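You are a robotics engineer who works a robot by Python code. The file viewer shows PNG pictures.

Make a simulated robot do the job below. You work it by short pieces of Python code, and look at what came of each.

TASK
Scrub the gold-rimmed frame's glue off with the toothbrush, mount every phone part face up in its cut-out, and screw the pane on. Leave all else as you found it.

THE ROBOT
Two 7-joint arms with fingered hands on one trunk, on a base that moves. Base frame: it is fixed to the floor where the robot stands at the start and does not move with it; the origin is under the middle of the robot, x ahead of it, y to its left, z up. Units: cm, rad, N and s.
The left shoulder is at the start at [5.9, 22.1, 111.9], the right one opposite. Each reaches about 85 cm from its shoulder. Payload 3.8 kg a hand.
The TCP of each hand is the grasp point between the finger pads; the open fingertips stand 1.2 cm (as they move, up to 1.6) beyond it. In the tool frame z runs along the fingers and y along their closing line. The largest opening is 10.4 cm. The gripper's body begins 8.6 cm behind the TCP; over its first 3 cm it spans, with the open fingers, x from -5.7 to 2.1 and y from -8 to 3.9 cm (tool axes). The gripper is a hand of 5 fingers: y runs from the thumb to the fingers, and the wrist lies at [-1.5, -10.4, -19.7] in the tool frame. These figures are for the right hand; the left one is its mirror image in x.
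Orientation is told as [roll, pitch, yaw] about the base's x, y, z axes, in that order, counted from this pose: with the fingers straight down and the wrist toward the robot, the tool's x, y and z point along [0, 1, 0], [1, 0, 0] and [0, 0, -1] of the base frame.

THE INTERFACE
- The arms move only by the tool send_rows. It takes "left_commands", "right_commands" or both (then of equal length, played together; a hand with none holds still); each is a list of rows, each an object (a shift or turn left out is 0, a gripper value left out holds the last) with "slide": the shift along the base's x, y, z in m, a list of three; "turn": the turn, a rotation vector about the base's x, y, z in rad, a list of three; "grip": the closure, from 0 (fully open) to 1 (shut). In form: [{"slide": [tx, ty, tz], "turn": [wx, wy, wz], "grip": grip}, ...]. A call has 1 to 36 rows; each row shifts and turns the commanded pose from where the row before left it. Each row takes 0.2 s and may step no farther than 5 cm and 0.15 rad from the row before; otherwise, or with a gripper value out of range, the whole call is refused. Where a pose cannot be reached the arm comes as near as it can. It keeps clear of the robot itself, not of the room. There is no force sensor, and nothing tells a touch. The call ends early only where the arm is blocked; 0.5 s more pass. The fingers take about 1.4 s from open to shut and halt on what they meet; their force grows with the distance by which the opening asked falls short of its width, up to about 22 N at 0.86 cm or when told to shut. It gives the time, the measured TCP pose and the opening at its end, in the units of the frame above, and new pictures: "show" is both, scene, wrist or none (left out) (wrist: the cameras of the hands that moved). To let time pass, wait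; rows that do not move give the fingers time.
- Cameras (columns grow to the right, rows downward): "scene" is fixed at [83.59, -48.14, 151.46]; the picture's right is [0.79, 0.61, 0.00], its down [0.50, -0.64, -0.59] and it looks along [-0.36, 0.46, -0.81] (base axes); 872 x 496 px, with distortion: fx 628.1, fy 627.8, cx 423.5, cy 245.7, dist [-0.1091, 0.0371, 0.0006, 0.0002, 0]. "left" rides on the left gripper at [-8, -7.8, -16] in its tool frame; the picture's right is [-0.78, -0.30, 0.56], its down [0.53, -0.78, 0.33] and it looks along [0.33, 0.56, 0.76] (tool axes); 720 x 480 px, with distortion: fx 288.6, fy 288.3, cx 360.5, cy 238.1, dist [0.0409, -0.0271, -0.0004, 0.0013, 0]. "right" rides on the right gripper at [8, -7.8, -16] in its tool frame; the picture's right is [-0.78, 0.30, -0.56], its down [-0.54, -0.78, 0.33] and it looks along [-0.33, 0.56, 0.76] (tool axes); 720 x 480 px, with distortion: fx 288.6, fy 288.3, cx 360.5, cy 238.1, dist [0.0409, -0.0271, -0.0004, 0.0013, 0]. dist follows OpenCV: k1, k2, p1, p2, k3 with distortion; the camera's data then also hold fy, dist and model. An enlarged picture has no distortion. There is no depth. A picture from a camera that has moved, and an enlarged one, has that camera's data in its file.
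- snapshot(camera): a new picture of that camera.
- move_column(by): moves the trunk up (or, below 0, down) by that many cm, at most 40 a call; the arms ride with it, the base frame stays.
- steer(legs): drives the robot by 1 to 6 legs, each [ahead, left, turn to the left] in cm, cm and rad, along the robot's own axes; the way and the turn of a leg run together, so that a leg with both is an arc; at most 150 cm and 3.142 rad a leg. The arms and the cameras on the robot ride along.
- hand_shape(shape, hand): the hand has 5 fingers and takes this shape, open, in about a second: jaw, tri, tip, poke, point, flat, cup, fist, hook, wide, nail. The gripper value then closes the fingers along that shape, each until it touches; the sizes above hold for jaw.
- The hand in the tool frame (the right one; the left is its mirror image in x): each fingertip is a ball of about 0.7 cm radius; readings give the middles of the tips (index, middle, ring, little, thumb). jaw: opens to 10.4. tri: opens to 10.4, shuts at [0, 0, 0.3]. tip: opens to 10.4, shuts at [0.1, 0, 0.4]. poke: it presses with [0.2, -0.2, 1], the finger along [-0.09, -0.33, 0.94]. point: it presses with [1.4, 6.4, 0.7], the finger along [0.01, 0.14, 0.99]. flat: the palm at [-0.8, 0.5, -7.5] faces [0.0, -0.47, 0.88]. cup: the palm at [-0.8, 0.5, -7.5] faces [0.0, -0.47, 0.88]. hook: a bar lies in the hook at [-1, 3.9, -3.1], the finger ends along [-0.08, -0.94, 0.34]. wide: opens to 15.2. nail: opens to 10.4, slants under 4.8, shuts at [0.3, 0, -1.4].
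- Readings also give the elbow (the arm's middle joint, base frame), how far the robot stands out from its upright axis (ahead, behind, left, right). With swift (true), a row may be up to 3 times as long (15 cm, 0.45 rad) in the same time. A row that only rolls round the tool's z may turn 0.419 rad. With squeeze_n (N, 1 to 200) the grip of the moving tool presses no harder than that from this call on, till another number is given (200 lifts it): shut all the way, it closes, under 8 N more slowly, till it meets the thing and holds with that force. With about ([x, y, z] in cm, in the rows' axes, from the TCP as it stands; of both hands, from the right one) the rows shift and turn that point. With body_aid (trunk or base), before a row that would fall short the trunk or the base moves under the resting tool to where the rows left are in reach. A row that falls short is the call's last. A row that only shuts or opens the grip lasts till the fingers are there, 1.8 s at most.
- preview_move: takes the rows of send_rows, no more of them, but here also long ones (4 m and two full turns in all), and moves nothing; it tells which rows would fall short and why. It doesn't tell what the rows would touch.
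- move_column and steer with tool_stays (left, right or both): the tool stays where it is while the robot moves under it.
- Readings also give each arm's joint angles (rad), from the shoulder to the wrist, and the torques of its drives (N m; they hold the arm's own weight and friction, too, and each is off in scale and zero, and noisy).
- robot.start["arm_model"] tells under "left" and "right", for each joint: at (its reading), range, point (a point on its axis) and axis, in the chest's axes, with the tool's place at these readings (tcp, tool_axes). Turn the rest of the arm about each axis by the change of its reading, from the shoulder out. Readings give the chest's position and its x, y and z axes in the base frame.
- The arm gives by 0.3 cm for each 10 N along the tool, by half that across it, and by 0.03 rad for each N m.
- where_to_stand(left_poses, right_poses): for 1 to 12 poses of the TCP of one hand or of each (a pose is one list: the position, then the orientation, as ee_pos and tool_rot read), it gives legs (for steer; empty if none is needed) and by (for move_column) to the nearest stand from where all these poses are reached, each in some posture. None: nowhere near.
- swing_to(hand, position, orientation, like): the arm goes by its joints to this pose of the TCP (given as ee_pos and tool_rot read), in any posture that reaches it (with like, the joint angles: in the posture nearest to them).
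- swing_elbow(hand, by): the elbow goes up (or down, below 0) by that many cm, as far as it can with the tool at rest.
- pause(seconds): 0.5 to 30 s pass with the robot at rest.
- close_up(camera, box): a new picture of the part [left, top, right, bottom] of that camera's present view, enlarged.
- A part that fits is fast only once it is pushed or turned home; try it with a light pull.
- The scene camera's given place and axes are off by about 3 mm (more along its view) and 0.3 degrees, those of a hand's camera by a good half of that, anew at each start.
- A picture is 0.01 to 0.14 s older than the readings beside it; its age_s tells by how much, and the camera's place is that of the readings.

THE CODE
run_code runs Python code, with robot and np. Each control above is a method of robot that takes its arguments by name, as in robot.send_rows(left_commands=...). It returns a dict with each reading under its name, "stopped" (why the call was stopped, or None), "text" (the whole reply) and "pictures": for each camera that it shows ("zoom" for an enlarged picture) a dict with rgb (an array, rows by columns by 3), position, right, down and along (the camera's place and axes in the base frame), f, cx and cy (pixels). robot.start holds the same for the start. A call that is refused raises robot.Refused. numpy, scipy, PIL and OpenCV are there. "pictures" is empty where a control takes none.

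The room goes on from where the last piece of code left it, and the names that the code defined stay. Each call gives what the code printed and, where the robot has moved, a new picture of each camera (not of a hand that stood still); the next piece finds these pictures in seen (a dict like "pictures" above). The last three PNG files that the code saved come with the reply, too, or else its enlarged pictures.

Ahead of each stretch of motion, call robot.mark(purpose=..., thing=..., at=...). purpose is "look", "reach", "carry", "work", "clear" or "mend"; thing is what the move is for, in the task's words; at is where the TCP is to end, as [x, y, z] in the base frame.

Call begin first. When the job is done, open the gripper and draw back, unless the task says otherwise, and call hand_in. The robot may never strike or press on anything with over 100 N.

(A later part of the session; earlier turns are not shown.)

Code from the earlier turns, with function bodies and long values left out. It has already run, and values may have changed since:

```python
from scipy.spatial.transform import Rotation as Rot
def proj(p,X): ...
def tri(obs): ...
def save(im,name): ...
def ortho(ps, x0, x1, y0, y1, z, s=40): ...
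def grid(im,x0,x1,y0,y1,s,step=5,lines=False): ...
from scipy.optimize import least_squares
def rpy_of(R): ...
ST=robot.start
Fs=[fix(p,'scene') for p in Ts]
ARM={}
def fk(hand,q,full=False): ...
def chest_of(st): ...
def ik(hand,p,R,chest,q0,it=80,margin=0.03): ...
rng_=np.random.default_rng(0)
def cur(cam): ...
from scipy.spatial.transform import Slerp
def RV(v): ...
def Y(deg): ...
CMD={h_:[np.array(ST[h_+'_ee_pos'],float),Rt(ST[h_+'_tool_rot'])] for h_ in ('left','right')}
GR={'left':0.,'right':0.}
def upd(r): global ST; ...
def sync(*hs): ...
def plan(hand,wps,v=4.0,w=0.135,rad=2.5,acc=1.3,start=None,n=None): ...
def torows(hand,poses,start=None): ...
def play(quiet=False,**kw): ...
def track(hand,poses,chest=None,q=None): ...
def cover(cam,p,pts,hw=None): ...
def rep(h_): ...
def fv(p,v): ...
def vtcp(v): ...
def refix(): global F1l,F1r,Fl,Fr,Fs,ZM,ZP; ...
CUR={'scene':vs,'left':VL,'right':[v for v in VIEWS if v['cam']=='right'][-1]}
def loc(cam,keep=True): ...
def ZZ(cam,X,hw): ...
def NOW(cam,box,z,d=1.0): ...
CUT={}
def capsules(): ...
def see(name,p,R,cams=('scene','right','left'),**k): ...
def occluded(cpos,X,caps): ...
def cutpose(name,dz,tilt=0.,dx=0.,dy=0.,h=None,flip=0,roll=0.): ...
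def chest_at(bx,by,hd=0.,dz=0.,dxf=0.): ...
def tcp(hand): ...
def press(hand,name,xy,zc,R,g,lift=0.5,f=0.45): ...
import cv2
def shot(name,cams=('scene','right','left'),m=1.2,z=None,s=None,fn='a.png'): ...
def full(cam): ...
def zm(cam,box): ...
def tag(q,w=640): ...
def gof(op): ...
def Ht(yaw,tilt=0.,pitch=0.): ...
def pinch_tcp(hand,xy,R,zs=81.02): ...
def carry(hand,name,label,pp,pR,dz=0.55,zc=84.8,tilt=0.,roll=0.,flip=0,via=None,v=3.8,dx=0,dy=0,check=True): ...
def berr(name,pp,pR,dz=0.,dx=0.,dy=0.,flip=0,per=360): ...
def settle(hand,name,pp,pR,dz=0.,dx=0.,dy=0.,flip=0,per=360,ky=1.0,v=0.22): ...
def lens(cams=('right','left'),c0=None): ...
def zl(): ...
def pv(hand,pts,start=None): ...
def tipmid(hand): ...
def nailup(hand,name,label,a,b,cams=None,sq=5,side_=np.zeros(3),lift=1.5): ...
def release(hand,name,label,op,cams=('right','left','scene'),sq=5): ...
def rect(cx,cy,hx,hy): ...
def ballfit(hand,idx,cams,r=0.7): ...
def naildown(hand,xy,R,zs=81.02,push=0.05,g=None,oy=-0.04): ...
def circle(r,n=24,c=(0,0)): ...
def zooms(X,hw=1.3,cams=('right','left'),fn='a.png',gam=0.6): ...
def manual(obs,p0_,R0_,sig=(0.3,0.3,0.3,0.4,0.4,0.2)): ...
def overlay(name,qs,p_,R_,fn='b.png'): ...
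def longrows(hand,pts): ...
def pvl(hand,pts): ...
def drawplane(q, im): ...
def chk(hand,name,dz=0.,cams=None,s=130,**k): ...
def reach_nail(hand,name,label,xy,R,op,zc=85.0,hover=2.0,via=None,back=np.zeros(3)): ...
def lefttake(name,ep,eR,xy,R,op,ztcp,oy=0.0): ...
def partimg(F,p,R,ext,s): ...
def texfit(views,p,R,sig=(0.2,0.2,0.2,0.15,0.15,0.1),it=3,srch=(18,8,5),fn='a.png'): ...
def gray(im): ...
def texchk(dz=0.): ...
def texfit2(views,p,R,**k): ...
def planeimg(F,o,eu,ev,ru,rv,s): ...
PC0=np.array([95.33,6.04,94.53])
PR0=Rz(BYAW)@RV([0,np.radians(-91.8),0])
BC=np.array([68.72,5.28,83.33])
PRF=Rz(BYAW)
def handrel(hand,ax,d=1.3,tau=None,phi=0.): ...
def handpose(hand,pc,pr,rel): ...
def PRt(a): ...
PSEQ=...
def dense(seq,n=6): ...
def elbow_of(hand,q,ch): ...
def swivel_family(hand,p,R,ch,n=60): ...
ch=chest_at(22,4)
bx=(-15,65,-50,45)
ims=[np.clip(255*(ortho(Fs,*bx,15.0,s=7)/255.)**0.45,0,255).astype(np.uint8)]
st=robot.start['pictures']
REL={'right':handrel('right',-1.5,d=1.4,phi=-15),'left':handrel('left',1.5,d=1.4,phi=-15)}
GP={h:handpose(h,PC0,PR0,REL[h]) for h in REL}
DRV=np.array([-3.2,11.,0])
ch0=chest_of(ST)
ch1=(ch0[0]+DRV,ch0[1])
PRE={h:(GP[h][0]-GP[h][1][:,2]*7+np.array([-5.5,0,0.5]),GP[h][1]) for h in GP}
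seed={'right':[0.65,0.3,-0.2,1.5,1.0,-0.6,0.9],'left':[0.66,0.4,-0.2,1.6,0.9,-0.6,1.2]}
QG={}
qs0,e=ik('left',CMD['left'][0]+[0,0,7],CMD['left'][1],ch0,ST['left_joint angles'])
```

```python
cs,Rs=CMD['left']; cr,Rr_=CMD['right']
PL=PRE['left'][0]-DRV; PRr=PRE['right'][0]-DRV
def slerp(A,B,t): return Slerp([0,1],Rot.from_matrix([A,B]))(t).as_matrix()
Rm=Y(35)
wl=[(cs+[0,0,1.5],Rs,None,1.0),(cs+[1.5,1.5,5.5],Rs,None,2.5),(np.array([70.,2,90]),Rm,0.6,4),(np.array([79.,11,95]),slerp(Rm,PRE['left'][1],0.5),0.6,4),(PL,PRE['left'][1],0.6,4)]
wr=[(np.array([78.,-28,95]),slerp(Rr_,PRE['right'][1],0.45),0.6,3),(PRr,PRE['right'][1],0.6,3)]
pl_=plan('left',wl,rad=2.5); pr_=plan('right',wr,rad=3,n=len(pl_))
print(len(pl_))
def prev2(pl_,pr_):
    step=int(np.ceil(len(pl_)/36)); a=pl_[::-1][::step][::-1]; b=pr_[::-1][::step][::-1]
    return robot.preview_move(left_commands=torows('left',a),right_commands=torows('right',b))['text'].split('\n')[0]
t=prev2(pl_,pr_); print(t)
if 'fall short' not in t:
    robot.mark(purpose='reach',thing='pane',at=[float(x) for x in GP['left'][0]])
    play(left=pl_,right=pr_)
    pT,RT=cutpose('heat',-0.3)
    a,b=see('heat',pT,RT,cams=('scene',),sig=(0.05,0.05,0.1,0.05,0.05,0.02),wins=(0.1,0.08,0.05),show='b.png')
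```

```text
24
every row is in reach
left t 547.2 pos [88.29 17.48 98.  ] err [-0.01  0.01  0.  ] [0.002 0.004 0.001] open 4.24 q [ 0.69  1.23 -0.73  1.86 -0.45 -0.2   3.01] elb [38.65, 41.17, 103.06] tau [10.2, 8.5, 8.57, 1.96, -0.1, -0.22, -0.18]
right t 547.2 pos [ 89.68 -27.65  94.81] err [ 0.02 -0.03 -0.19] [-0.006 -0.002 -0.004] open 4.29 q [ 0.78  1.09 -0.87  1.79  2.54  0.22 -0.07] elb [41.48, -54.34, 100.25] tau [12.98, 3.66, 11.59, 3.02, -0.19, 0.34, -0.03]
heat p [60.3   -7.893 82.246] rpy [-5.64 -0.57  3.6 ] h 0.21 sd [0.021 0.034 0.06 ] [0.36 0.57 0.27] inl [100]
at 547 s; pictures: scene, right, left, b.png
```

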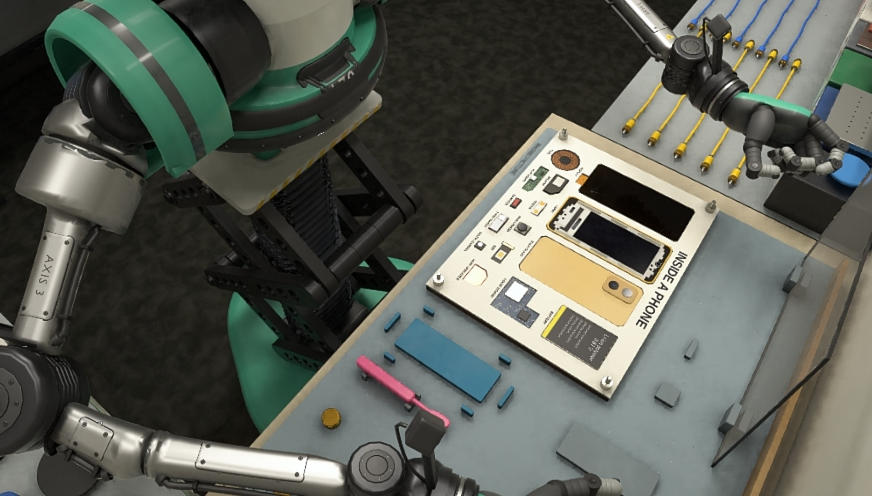

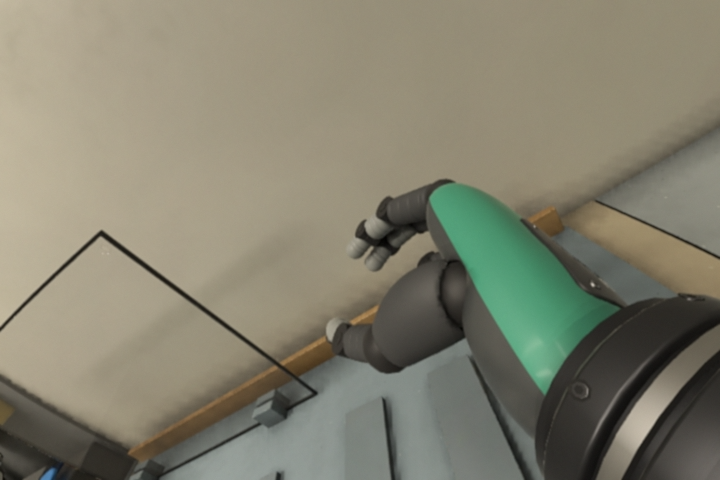

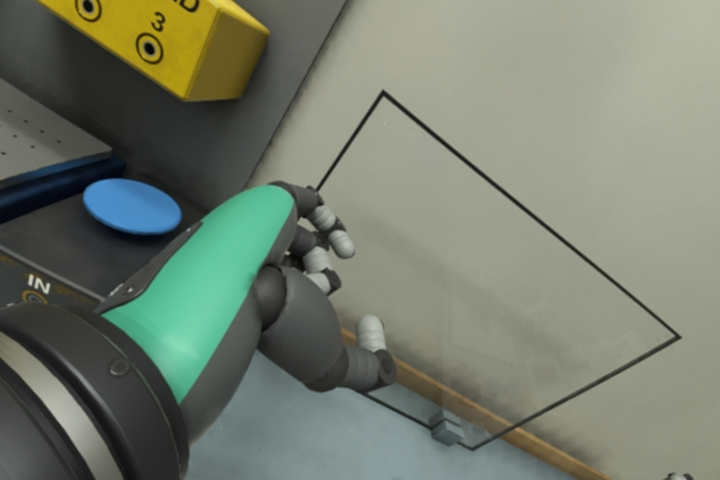

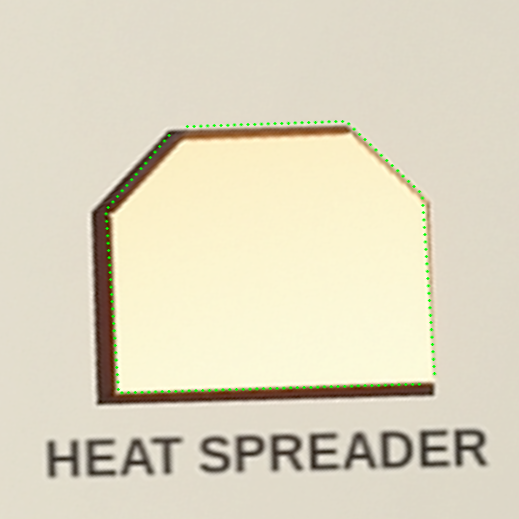

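```python
bx=(54,84,-14.5,25)
FB=NOW('scene',bx,82.3)
save(ortho(FB,*bx,82.3,s=38),'a.png')
bx=(55,64.5,-11,22)
save(ortho(FB,*bx,82.3,s=48),'b.png')
```

```text
at 547 s; pictures: a.png, b.png
```

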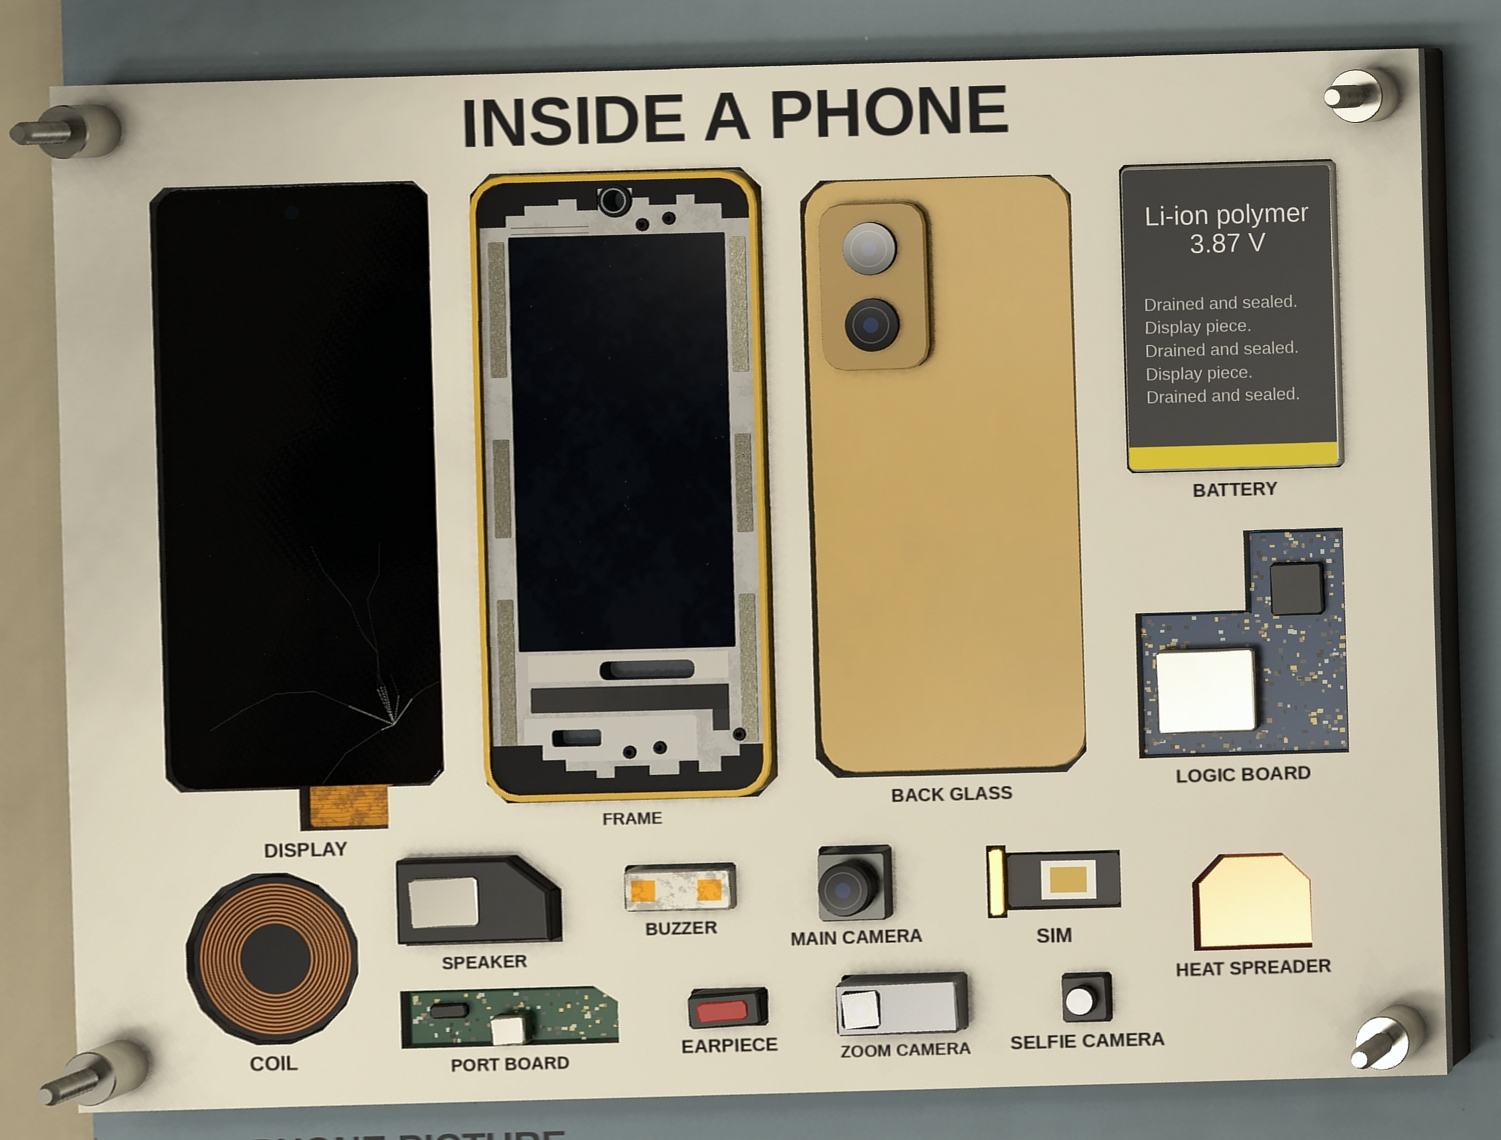

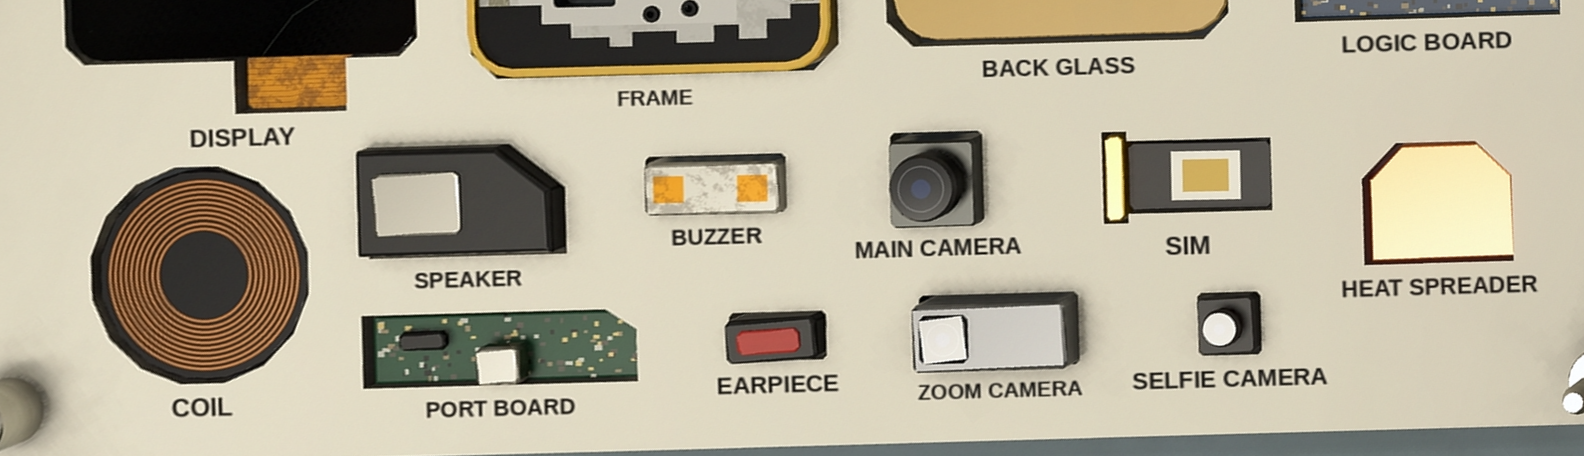

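```python
c0_=CUT['frame']['c']; 
bx=(c0_[0]-9,c0_[0]+9,c0_[1]-4.5,c0_[1]+4.5)
A=ortho(FB,*bx,82.45,s=55)
bx0=(54.5,72.5,-25.5,-16.5)
B=ortho(Fs,*bx0,82.1,s=55)
save(np.hstack([np.clip(255*(I[:990,:495]/255.)**0.7,0,255).astype(np.uint8) for I in (B,A)]),'a.png')
STUD={k:BC+PRF@np.array([sx*12.3,sy*16.8,0]) for k,(sx,sy) in dict(NR=(-1,-1),FR=(1,-1),NL=(-1,1),FL=(1,1)).items()}
ims=[]
for k in ('NL','FL','NR','FR'):
    q=ZZ('scene',STUD[k]+[0,0,0.1],30); im=q['rgb'].copy()
    for z,r in ((84.3,0.3),(83.18,0.75),(82.3,0.75)):
        t_=np.linspace(0,6.283,40); u=proj(q,np.c_[STUD[k][0]+r*np.cos(t_),STUD[k][1]+r*np.sin(t_),np.full(40,z)])
        for uu in u: cv2.circle(im,(int(round(uu[0])),int(round(uu[1]))),1,(255,0,0),-1)
    ims.append(im[:,200:600])
save(np.hstack(ims),'b.png'); print(STUD)
```

```text
{'NR': array([ 56.89866901, -11.86019059,  83.33      ]), 'FR': array([ 81.48888491, -11.16644576,  83.33      ]), 'NL': array([55.95111509, 21.72644576, 83.33      ]), 'FL': array([80.54133099, 22.42019059, 83.33      ])}
at 547 s; pictures: a.png, b.png
```

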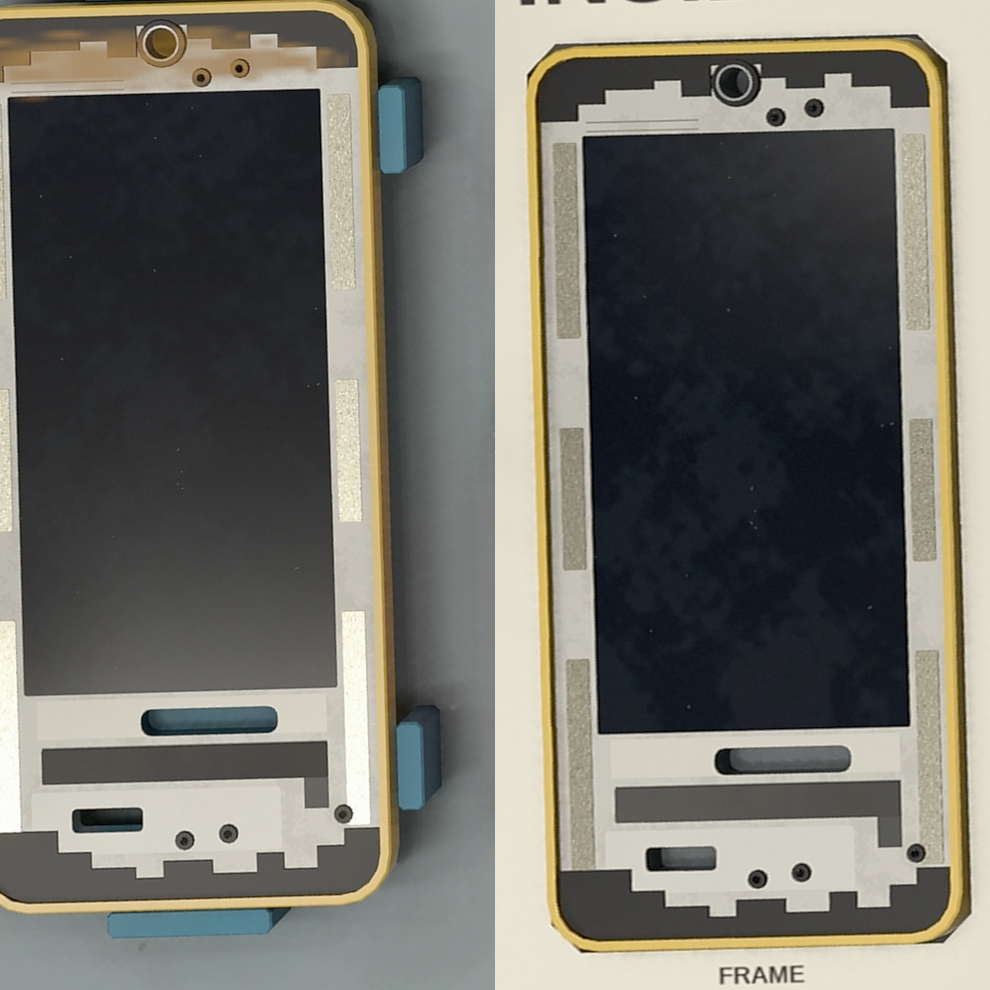

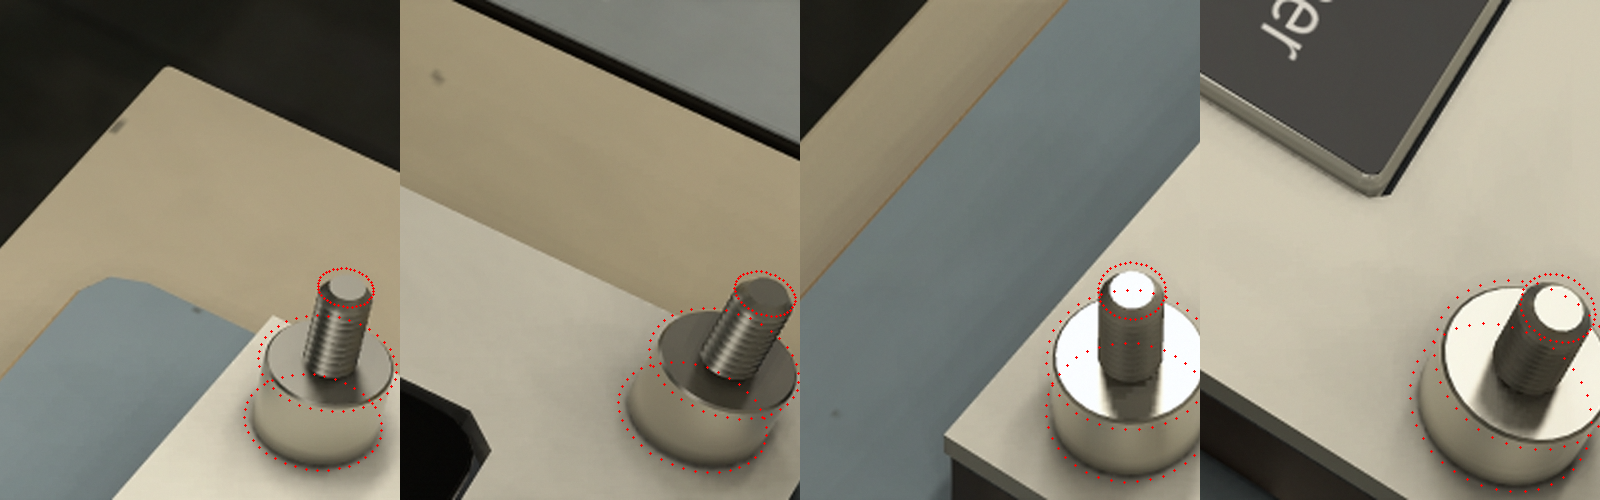

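```python
ch0=chest_of(ST)
for h in ('right','left'):
    qs0=np.array(ST[h+'_joint angles']); qg,e=ik(h,PRE[h][0]-DRV,PRE[h][1],ch0,QG[h]+np.array([0.05,0.1,-0.1,0,0,0,0])); print(h,qg.round(2),e)
    for t in np.linspace(0,1,6):
        q=qs0+(qg-qs0)*t; p_,R_=fk(h,q); p_=ch0[0]+ch0[1]@p_; R_=ch0[1]@R_
        print('  ',round(t,1),p_.round(1),'elb',elbow_of(h,q,ch0).round(0),'z',R_[:,2].round(2))
    QG[h]=qg
save(seen['scene']['rgb'],'a.png')
```

```text
right [ 0.37  0.52 -0.1   1.79  0.96 -0.42  0.94] 8.623492853188096e-05
   0.0 [ 89.6 -27.7  95. ] elb [ 42. -55. 100.] z [ 0.53  0.82 -0.2 ]
   0.2 [ 88.7 -23.5  98.2] elb [ 42. -53.  97.] z [ 0.44  0.89 -0.12]
   0.4 [ 87.9 -21.3  99.9] elb [ 42. -51.  95.] z [ 0.38  0.92 -0.09]
   0.6 [ 87.9 -21.2  99.9] elb [ 42. -49.  92.] z [ 0.37  0.92 -0.1 ]
   0.8 [ 88.6 -23.3  98.2] elb [ 40. -47.  90.] z [ 0.42  0.89 -0.14]
   1.0 [ 89.7 -27.6  95. ] elb [ 39. -44.  88.] z [ 0.53  0.83 -0.2 ]
left [ 0.32  0.71 -0.06  1.86  0.94 -0.39  1.14] 9.463567363557755e-05
   0.0 [88.3 17.6 98.1] elb [ 39.  41. 103.] z [ 0.57 -0.79 -0.2 ]
   0.2 [89.2 16.6 99. ] elb [ 39.  40. 100.] z [ 0.6  -0.78 -0.19]
   0.4 [89.8 16.2 99.2] elb [39. 39. 98.] z [ 0.61 -0.76 -0.2 ]
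   0.6 [89.8 16.3 98.9] elb [39. 37. 95.] z [ 0.61 -0.76 -0.21]
   0.8 [89.3 16.7 98.5] elb [38. 35. 93.] z [ 0.59 -0.78 -0.21]
   1.0 [88.3 17.5 98. ] elb [37. 33. 90.] z [ 0.57 -0.79 -0.2 ]
at 547 s; pictures: a.png
```

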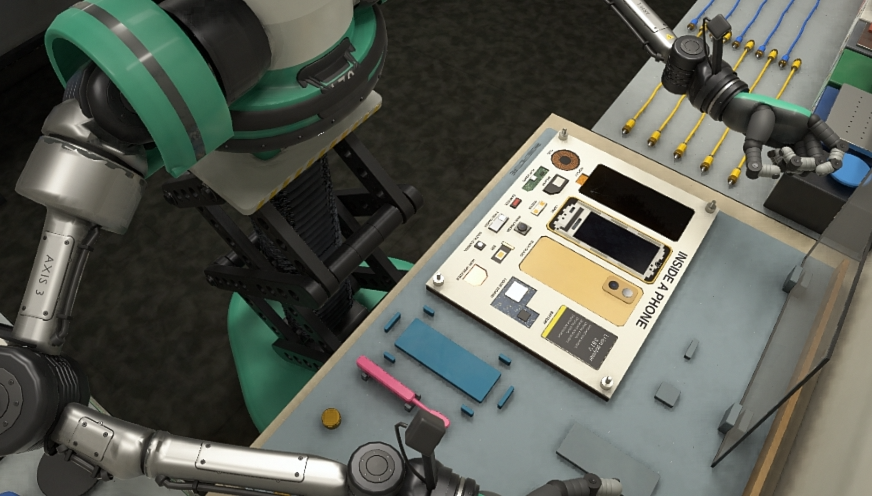

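```python
robot.mark(purpose='reach',thing='pane',at=[float(x) for x in GP['right'][0]])
r=upd(robot.steer(legs=[[-3.2,11.0,0.0]])); print(r['text'][:300]); sync('left','right')
print(ST['robot x, y, heading'],ST['chest position']); rep('left'); rep('right')
```

```text
t: 549.0
left_ee_pos: [84.94, 28.53, 97.94]
left_tool_rot: [-1.365, -0.166, 0.589]
left_opening: 4.24
left_shape: nail
left_fingertips: [[-0.17, 2.76, -1.35], [0.81, -0.44, -4.73], [2.48, -0.75, -5.61], [3.62, -0.78, -6.17], [-0.05, -2.83, -1.4]]
left_joint angles: [0.691, 1.225, -0.733, 1.864, -0.4
[21.95, 3.13, 0.005] [23.78, 3.47, 112.51]
left t 549.0 pos [84.94 28.53 97.94] err [0. 0. 0.] [0. 0. 0.] open 4.24 q [ 0.69  1.23 -0.73  1.86 -0.45 -0.2   3.01] elb [35.26, 52.22, 102.63] tau [9.74, 9.08, 9.06, 1.86, -0.24, -0.02, -0.18]
right t 549.0 pos [ 86.3  -16.76  95.05] err [0. 0. 0.] [0. 0. 0.] open 4.29 q [ 0.78  1.09 -0.87  1.79  2.54  0.22 -0.07] elb [38.17, -43.56, 100.33] tau [13.86, 3.63, 11.42, 2.84, -0.04, 0.49, -0.14]
at 549 s; pictures: scene, right, left
```

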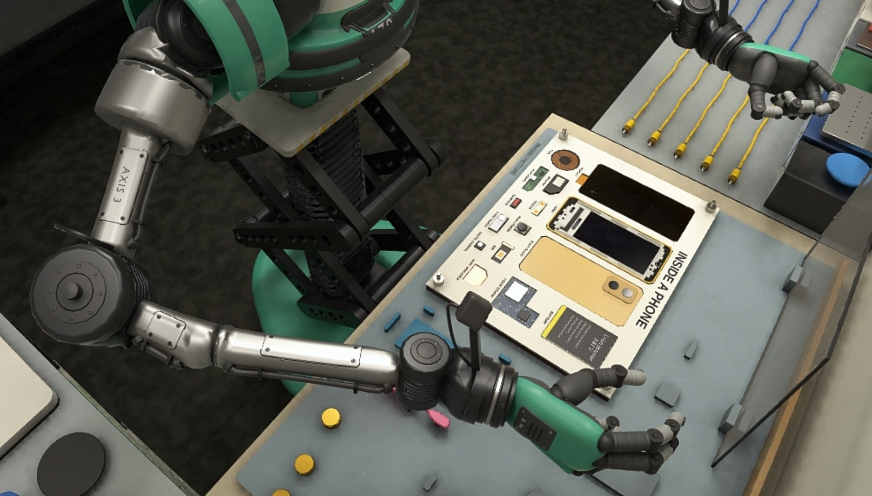

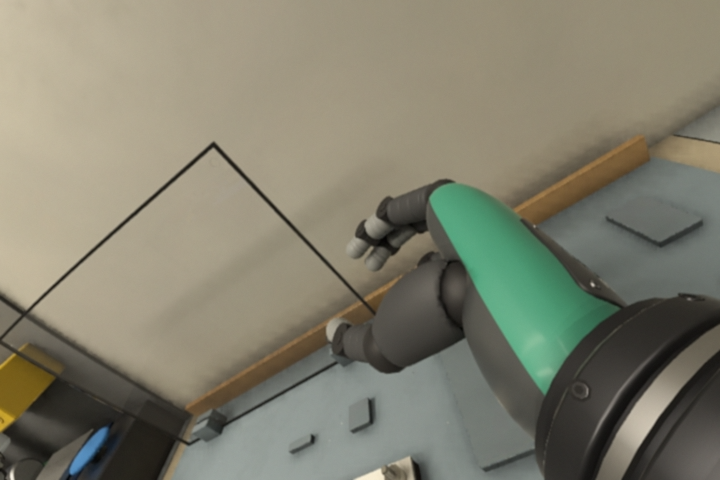

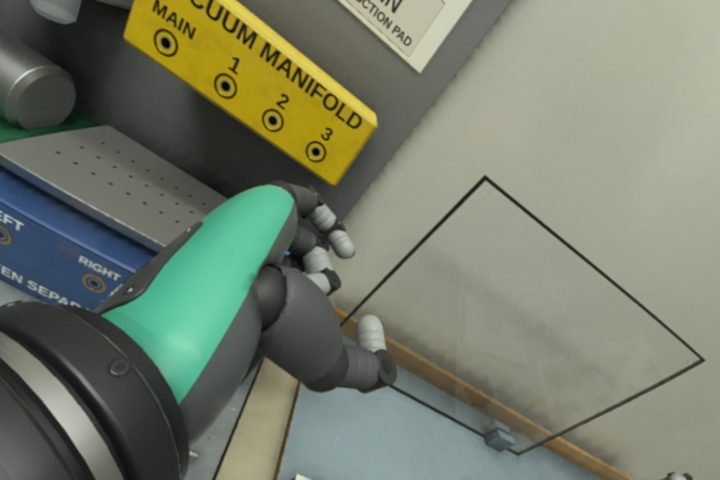

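```python
pl=seen['left']; p2=dict(pl); p2['position']=np.array(pl['position'])-np.array([-3.35,11.05,-0.05])
for a_,b_ in (((333,184),(186,101)),((377,115),(270,33))):
    print(tri([(pl,np.array([a_],float)),(p2,np.array([b_],float))]))
ch=chest_of(ST)
tp=GP['right'][0]-GP['right'][1][:,2]*7+np.array([-4.0,0,0.3])
qg,e=ik('right',tp,GP['right'][1],ch,[0.5,0.62,-0.3,1.7,0.7,-0.33,1.4]); print(qg.round(2),e,elbow_of('right',qg,ch).round(0),tp)
qs0=np.array(ST['right_joint angles'])
for t in np.linspace(0,1,6):
    q=qs0+(qg-qs0)*t; p_,R_=fk('right',q); print('  ',(ch[0]+ch[1]@p_).round(1))
r=upd(robot.swing_to(hand='right',position=[float(x) for x in tp],orientation=[float(x) for x in rpy_of(GP['right'][1])],like=[float(x) for x in qg])); print(r.get('stopped'))
CMD['right']=[tp.copy(),GP['right'][1].copy()]; rep('right')
r=upd(robot.swing_elbow(hand='left',by=-11)); print(r.get('stopped')); rep('left')
upd(robot.hand_shape(shape='tri',hand='left')); GR['left']=0.0; rep('left'); rep('right')
```

```text
(array([93.29284733, 34.18846962, 99.98258393]), [0.08095230049632175, 0.08095230049631832])
(array([101.46000008,  34.27336315, 106.09820181]), [0.06761449039691257, 0.06761449039691367])
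[ 0.5   0.75 -0.36  1.72  0.8  -0.23  1.34] 0.00029911989476732136 [ 38. -38.  92.] [ 87.96352458 -16.61813745  94.79963238]
   [ 86.3 -16.6  95. ]
   [ 85.9 -14.3  97.1]
   [ 85.6 -12.9  97.9]
   [ 85.8 -12.7  97.6]
   [ 86.6 -13.9  96.4]
   [ 88.  -16.6  94.8]
None
right t 552.8 pos [ 87.92 -16.55  94.88] err [-0.04  0.07  0.08] [ 0.002  0.001 -0.   ] open 4.29 q [ 0.63  0.91 -0.6   1.72  0.16 -0.16  2.15] elb [38.39, -40.86, 95.97] tau [14.34, 3.65, 10.55, 3.78, 0.05, 1.1, -0.1]
None
left t 554.9 pos [85.03 28.38 98.07] err [ 0.09 -0.15  0.13] [-0.001  0.003 -0.002] open 4.24 q [ 0.33  0.81 -0.13  1.86  0.87 -0.32  1.3 ] elb [34.05, 46.31, 92.11] tau [9.59, 8.1, 6.93, 4.63, -0.01, 1.26, -0.18]
left t 555.8 pos [85.06 28.36 98.07] err [ 0.12 -0.17  0.13] [0.    0.001 0.   ] open 9.85 q [ 0.34  0.81 -0.13  1.86  0.87 -0.32  1.31] elb [34.05, 46.31, 92.11] tau [9.65, 8.97, 7.05, 4.7, 0.04, 1.27, -0.2]
right t 555.8 pos [ 87.92 -16.54  94.87] err [-0.04  0.08  0.07] [ 0.002  0.001 -0.   ] open 4.29 q [ 0.63  0.91 -0.6   1.72  0.16 -0.15  2.15] elb [38.35, -40.8, 95.68] tau [13.79, 3.68, 10.51, 4.09, -0.03, 1.13, -0.07]
at 556 s; pictures: scene, right, left
```

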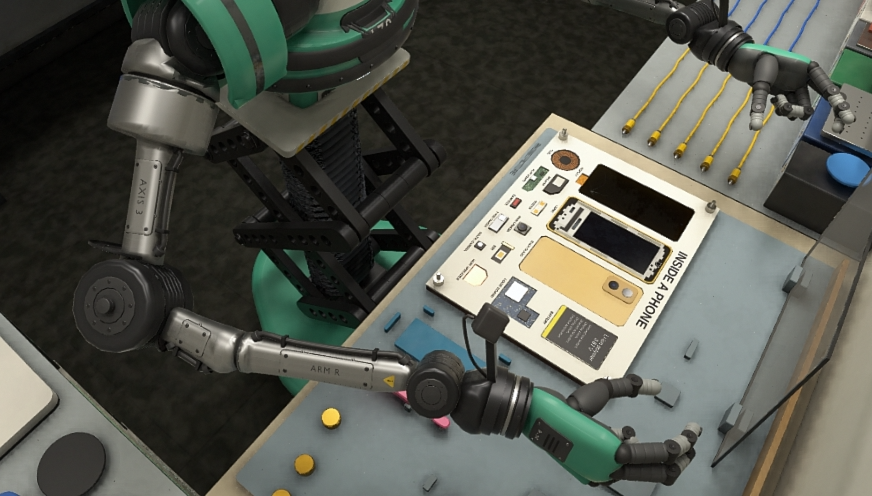

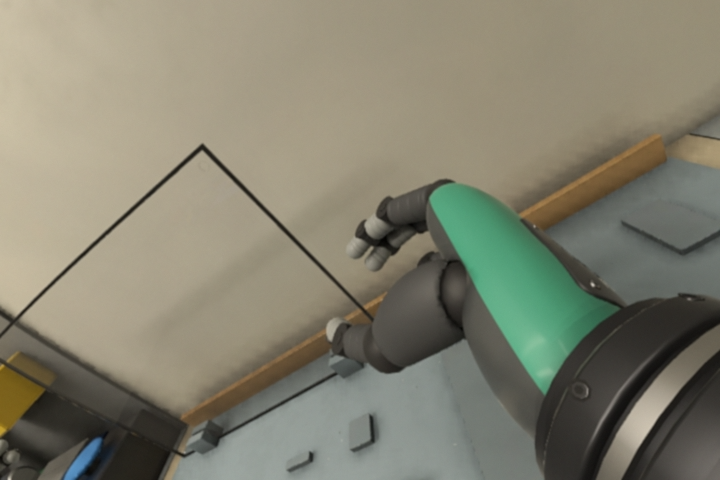

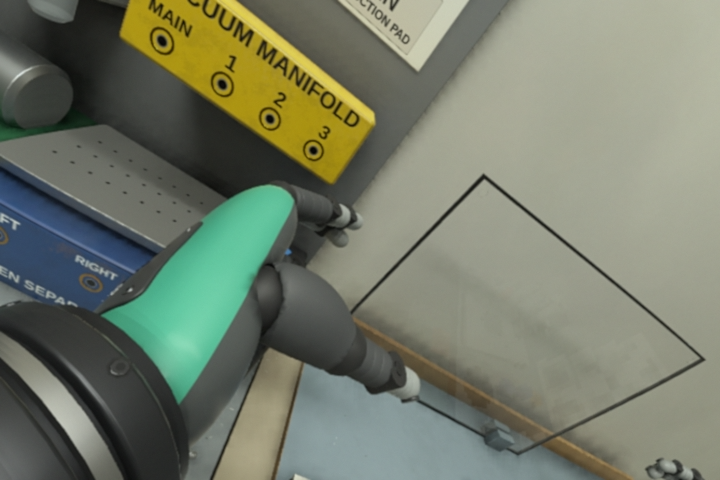

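```python
def rimpts(step=0.6):
    P=[];T=[];N=[]
    for s in (-1,1):
        for y in np.arange(-17.2,17.3,step): P.append([s*13.35,y,0]);T.append([0,1,0]);N.append([s,0,0])
        for x in np.arange(-12.7,12.8,step): P.append([x,s*17.85,0]);T.append([1,0,0]);N.append([0,s,0])
    return np.array(P,float),np.array(T,float),np.array(N,float)
RIM=rimpts()
def paneviews(pc,pr,cams=('scene','right','left')):
    W=pc+RIM[0][::2]@pr.T
    return [[fv(q,CUR[c]) for q in cover(c,cur(c),W,72 if c=='scene' else 75)] for c in cams]
def panefit(views,pc,pr,wins=(0.5,0.25,0.12,0.08),sig=(0.5,0.5,0.5,0.02,0.02,0.02),fn='b.png',use=None):
    P,T_,N_=RIM; x=np.zeros(6); caps=capsules(); bl={}
    for win in wins:
        c,R=pc+x[:3],RV(x[3:])@pr; W=c+P@R.T; obs=[]
        for vi,F in enumerate(views):
            if not F: continue
            cp=F[0]['position']; ok=~occluded(cp,W,caps)
            if use is not None: ok&=use(vi,P)
            UV=[proj(q,W) for q in F]; mg=np.array([np.where((W-cp)@q['along']>0,np.minimum(np.minimum(uv[:,0],q['rgb'].shape[1]-uv[:,0]),np.minimum(uv[:,1],q['rgb'].shape[0]-uv[:,1])),-1) for q,uv in zip(F,UV)]); bi=mg.argmax(0)
            for j,q in enumerate(F):
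                if id(q) not in bl: bl[id(q)]=cv2.GaussianBlur(np.sqrt(q['rgb'].astype(np.float32).mean(2)/255)*255,(0,0),1.0)
                I=bl[id(q)]
                for k in np.where(ok&(bi==j)&(mg[j]>25))[0]:
                    uv=UV[j][k]; t=proj(q,W[k:k+1]+0.05*R@T_[k])[0]-uv; t/=np.linalg.norm(t); n=np.array([t[1],-t[0]])
                    cs=proj(q,np.array([W[k]+R@(a*N_[k]+np.array([0,0,b])) for a in (-.15,.15) for b in (-.15,.15)]))
                    o=(cs-uv)@n; hw=(o.max()-o.min())/2; sc=(W[k]-cp)@q['along']/q['f']
                    ss=np.arange(-np.ceil(win/sc),np.ceil(win/sc)+.1,0.5)
                    def samp(d):
                        S=uv+n*(ss+d)[:,None]; S=S[None]+t*np.array([-4,0,4.])[:,None,None]
                        return cv2.remap(I,S[...,0].astype(np.float32),S[...,1].astype(np.float32),cv2.INTER_LINEAR,borderMode=cv2.BORDER_REPLICATE).mean(0)
                    ga=samp(-hw-1.5)-samp(-hw+1.5); gb=samp(hw+1.5)-samp(hw-1.5)
                    sco=np.sqrt(np.maximum(ga,0)*np.maximum(gb,0)); i=int((sco*np.exp(-.5*(ss*sc/win)**2)).argmax())
                    if sco[i]<5 or i in (0,len(ss)-1): continue
                    den=sco[i-1]-2*sco[i]+sco[i+1]; d=ss[i]+(0.25*(sco[i-1]-sco[i+1])/den if den<-1e-6 else 0)
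                    obs.append((vi,q,k,uv+n*d,n,sc))
        def raw(x):
            W=pc+x[:3]+P@(RV(x[3:])@pr).T
            out=np.zeros(len(obs)); grp={}
            for i,o in enumerate(obs): grp.setdefault(id(o[1]),[]).append(i)
            for ii in grp.values():
                q=obs[ii[0]][1]; u=proj(q,W[[obs[i][2] for i in ii]])
                out[ii]=np.sum((u-np.array([obs[i][3] for i in ii]))*np.array([obs[i][4] for i in ii]),1)*np.array([obs[i][5] for i in ii])
            return out
        s_=least_squares(lambda x:np.r_[raw(x)/max(win/4,0.025),x/np.array(sig)],x,loss='soft_l1',x_scale=[.1,.1,.1,.005,.005,.005]); x=s_.x
    c,R=pc+x[:3],RV(x[3:])@pr; r=raw(x); sd=np.sqrt(np.diag(np.linalg.pinv(s_.jac.T@s_.jac)))
    print('pane',c.round(3),'d',x[:3].round(3),np.degrees(x[3:]).round(2),'sd',sd[:3].round(3),np.degrees(sd[3:]).round(2))
    for vi in range(len(views)):
        txt=''
        for nm,ax,sg in (('near',0,-1),('far',0,1),('right',1,-1),('left',1,1)):
            ii=[i for i,o in enumerate(obs) if o[0]==vi and N_[o[2]][ax]==sg]
            if ii: txt+=' %s n%d %.3f±%.3f'%(nm,len(ii),np.median(r[ii]),np.std(r[ii]))
        print('   view',vi,txt)
    return c,R
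loc('left'); loc('right')
PV=paneviews(PC0,PR0)
for i,c in enumerate(('scene','right','left')): print(c); panefit([PV[i]],PC0,PR0,sig=(0.3,0.3,0.3,0.003,0.003,0.003))
pc,pr=panefit(PV,PC0,PR0)
save(seen['left']['rgb'],'a.png')
```

```text
left no labels
  left tcp [85.03 28.36 98.06] vs cmd [ 0.09 -0.17  0.12] dn [0. 0. 0. 0. 0. 0.]
right no labels
  right tcp [ 87.93 -16.54  94.83] vs cmd [-0.03  0.07  0.03] dn [0. 0. 0. 0. 0. 0.]
scene
pane [95.32   5.955 94.621] d [-0.01  -0.085  0.091] [-0.06  0.03 -0.03] sd [0.022 0.081 0.106] [0.06 0.02 0.02]
   view 0  near n41 -0.001±0.008 far n22 -0.003±0.023 right n43 -0.001±0.005 left n12 0.001±0.004
right
pane [95.234  6.005 94.503] d [-0.096 -0.035 -0.027] [-0.03  0.09 -0.06] sd [0.009 0.009 0.003] [0.02 0.03 0.02]
   view 0  near n34 -0.001±0.008 far n53 0.001±0.004 right n35 -0.000±0.003 left n33 0.003±0.013
left
pane [95.304  6.024 94.536] d [-0.026 -0.016  0.006] [-0.01  0.1  -0.02] sd [0.012 0.009 0.003] [0.02 0.02 0.02]
   view 0  near n24 0.001±0.003 far n58 -0.000±0.002 right n43 -0.000±0.002 left n32 0.001±0.002
pane [95.302  6.035 94.52 ] d [-0.028 -0.005 -0.01 ] [-0.04  0.05  0.06] sd [0.002 0.004 0.002] [0.01 0.02 0.01]
   view 0  near n41 0.044±0.014 far n21 0.025±0.013 right n43 0.020±0.007 left n11 0.070±0.006
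   view 1  near n34 -0.068±0.008 far n53 -0.009±0.003 right n35 -0.021±0.005 left n33 -0.020±0.014
   view 2  near n24 -0.003±0.009 far n58 0.018±0.007 right n43 0.033±0.005 left n32 -0.001±0.003
at 556 s; pictures: a.png
```

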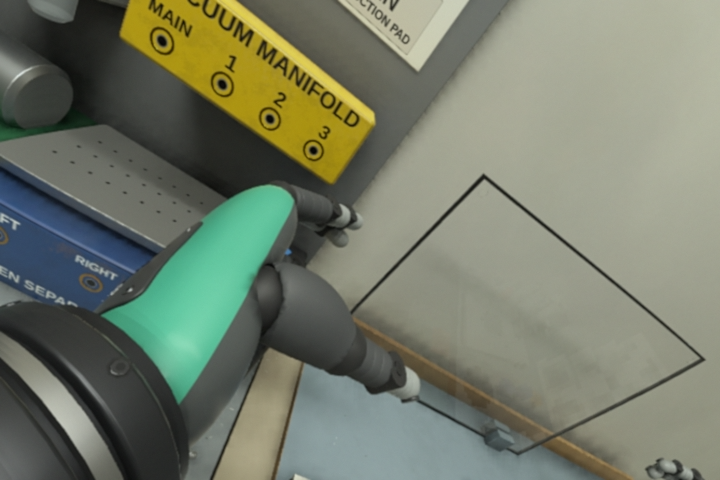

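```python
PC0,PR0=pc.copy(),pr.copy()
GP={h:handpose(h,PC0,PR0,REL[h]) for h in REL}
g3=gof(3.0); W_={}
for h,s in (('left',1),('right',-1)):
    gp,gR=GP[h]; out=PR0[:,1]*s; nn=PR0[:,2]
    cs=CMD[h][0]
    W_[h]=[(gp+out*3.2+nn*7.5+[0,0,1.0] if h=='left' else gp+out*4.2+nn*6.0+[0,0,1.0],gR,g3,0.9),(gp+out*2.3+nn*3.5+[0,0,0.4],gR,g3,2.0),(gp+out*2.0+nn*0.1,gR,g3,1.5),(gp,gR,g3,0.8)]
pl_=plan('left',W_['left'],rad=1.0); pr_=plan('right',W_['right'],rad=1.0,n=len(pl_))
print(len(pl_),prev2(pl_,pr_))
robot.mark(purpose='reach',thing='pane',at=[float(x) for x in GP['right'][0]])
play(left=pl_,right=pr_)
loc('left'); loc('right')
PV=paneviews(PC0,PR0)
for h,i in (('right',1),('left',2)):
    c,R=panefit([PV[i]],PC0,PR0,sig=(0.3,0.3,0.3,0.003,0.003,0.003)); pt,Qt=vtcp(CUR[h])
    print(h,'tips in pane frame',np.round([(R.T@(pt+Qt@np.array(t)-c)) for t in np.array(ST[h+'_fingertips'])[[0,1,4]]],2).tolist())
save(np.hstack([zm(h,[250,170,490,400])['rgb'][:482,:720] for h in ('left','right')]),'a.png')
```

```text
12 every row is in reach
left t 559.1 pos [94.4  22.79 96.18] err [-0.17 -0.12  0.1 ] [ 0.001  0.003 -0.003] open 2.87 q [ 0.71  0.56 -0.38  1.48  0.82 -0.3   1.18] elb [42.79, 39.87, 91.32] tau [13.64, 5.74, 5.89, 5.78, 0.18, 1.16, -0.2]
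right t 559.1 pos [ 95.6  -10.85  93.09] err [-0.05 -0.   -0.01] [ 0.003  0.    -0.001] open 2.98 q [ 0.89  0.63 -0.78  1.36  0.17 -0.12  2.05] elb [45.92, -34.41, 94.87] tau [17.42, 1.7, 9.66, 4.31, 0.04, 1.29, -0.06]
left no labels
  left tcp [94.51 22.82 96.18] vs cmd [-0.06 -0.09  0.1 ] dn [0. 0. 0. 0. 0. 0.]
right no labels
  right tcp [ 95.53 -10.86  93.07] vs cmd [-0.12 -0.01 -0.03] dn [0. 0. 0. 0. 0. 0.]
pane [95.249  5.971 94.385] d [-0.053 -0.064 -0.136] [ 0.01 -0.02 -0.08] sd [0.009 0.008 0.008] [0.04 0.05 0.02]
   view 0  near n26 0.001±0.003 far n26 0.000±0.002 right n26 -0.000±0.002 left n18 -0.001±0.011
right tips in pane frame [[-0.22, -17.52, -1.79], [-2.0, -17.89, -1.83], [-1.72, -15.38, 2.02]]
pane [95.273  6.027 94.554] d [-0.029 -0.008  0.034] [-0.    0.02 -0.07] sd [0.01  0.009 0.005] [0.03 0.05 0.03]
   view 0  near n21 -0.000±0.001 far n35 0.000±0.002 right n23 -0.000±0.002 left n21 -0.001±0.002
left tips in pane frame [[2.62, 17.45, -1.82], [1.04, 17.89, -1.78], [1.24, 15.33, 2.01]]
at 559 s; pictures: scene, right, left, a.png
```

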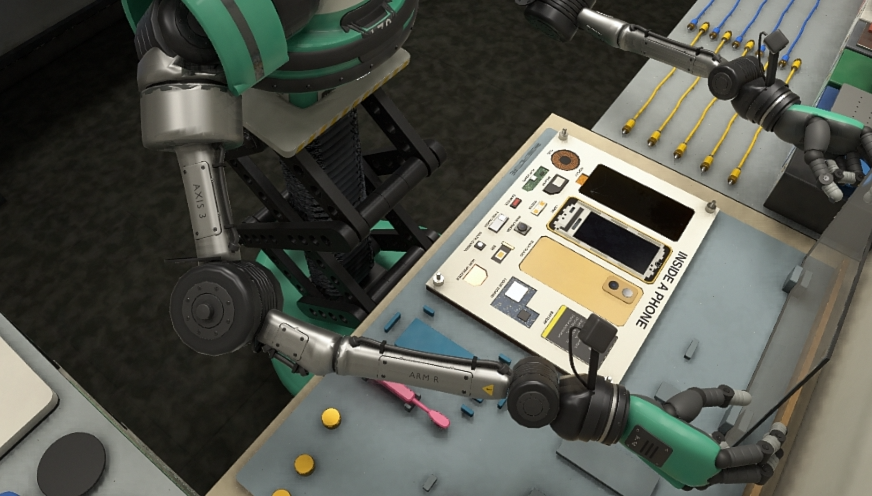

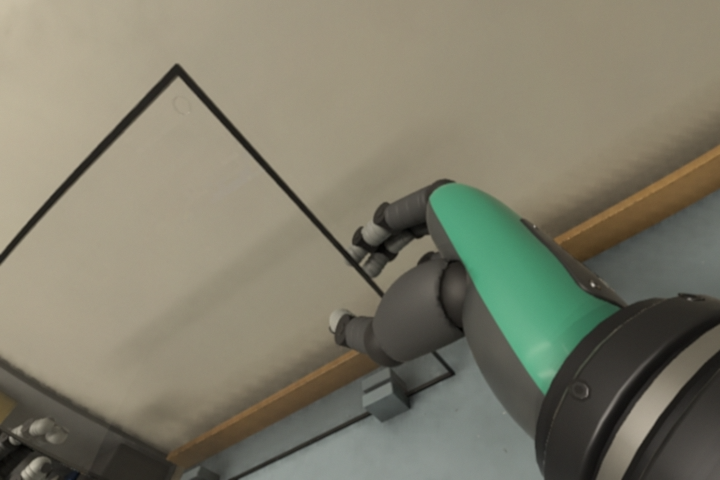

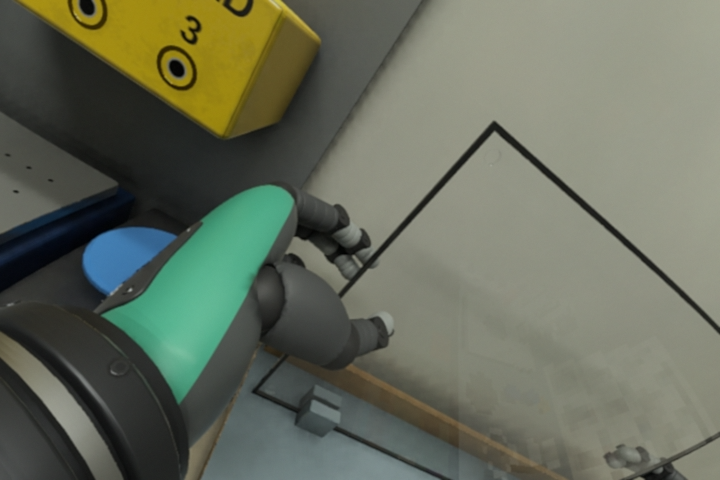

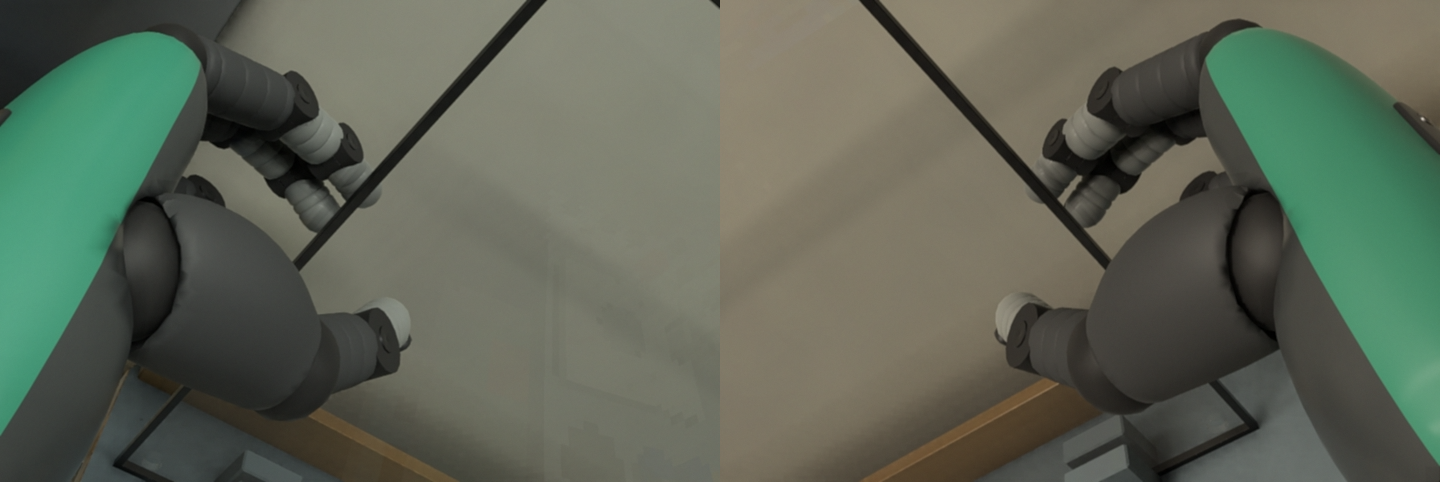

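```python
def setrel(pc,pr):
    global CREL,PCMD
    CREL={h:(pr.T@(CMD[h][0]-pc),pr.T@CMD[h][1]) for h in ('left','right')}; PCMD=[pc.copy(),pr.copy()]
def paneplan(wps,v=3.0,w=0.09,rad=3.0,acc=0.8,g=None):
    ps=plan('right',[(a,b,None,s) for a,b,s in wps],v=v,w=w,rad=rad,acc=acc,start=PCMD)
    return {h:[(*handpose(h,c,R,CREL[h]),GR[h] if g is None else g) for c,R,_ in ps] for h in ('left','right')},ps[-1][:2]
setrel(PC0,PR0)
WP=[(PC0+PR0[:,0]*3.6,PR0,0.8),(np.array([88,5.8,99.7]),PRt(75),2.5),(np.array([77,5.5,95.5]),PRt(35),3.0),(BC+[0,0,4.5],PRF,3.0),(BC+[0,0,0.5],PRF,1.0)]
H_,end=paneplan(WP,rad=1.5); print(len(H_['left']),prev2(H_['left'],H_['right']))
bx=(55,76,-28,-11)
FF=NOW('scene',bx,81.6)
save(np.hstack([grid(ortho(F,*bx,81.02,s=36),bx,36) if False else ortho(F,*bx,81.02,s=36) for F in (Fs,F1r)]),'a.png')
```

```text
29 every row is in reach
at 559 s; pictures: scene, a.png
```

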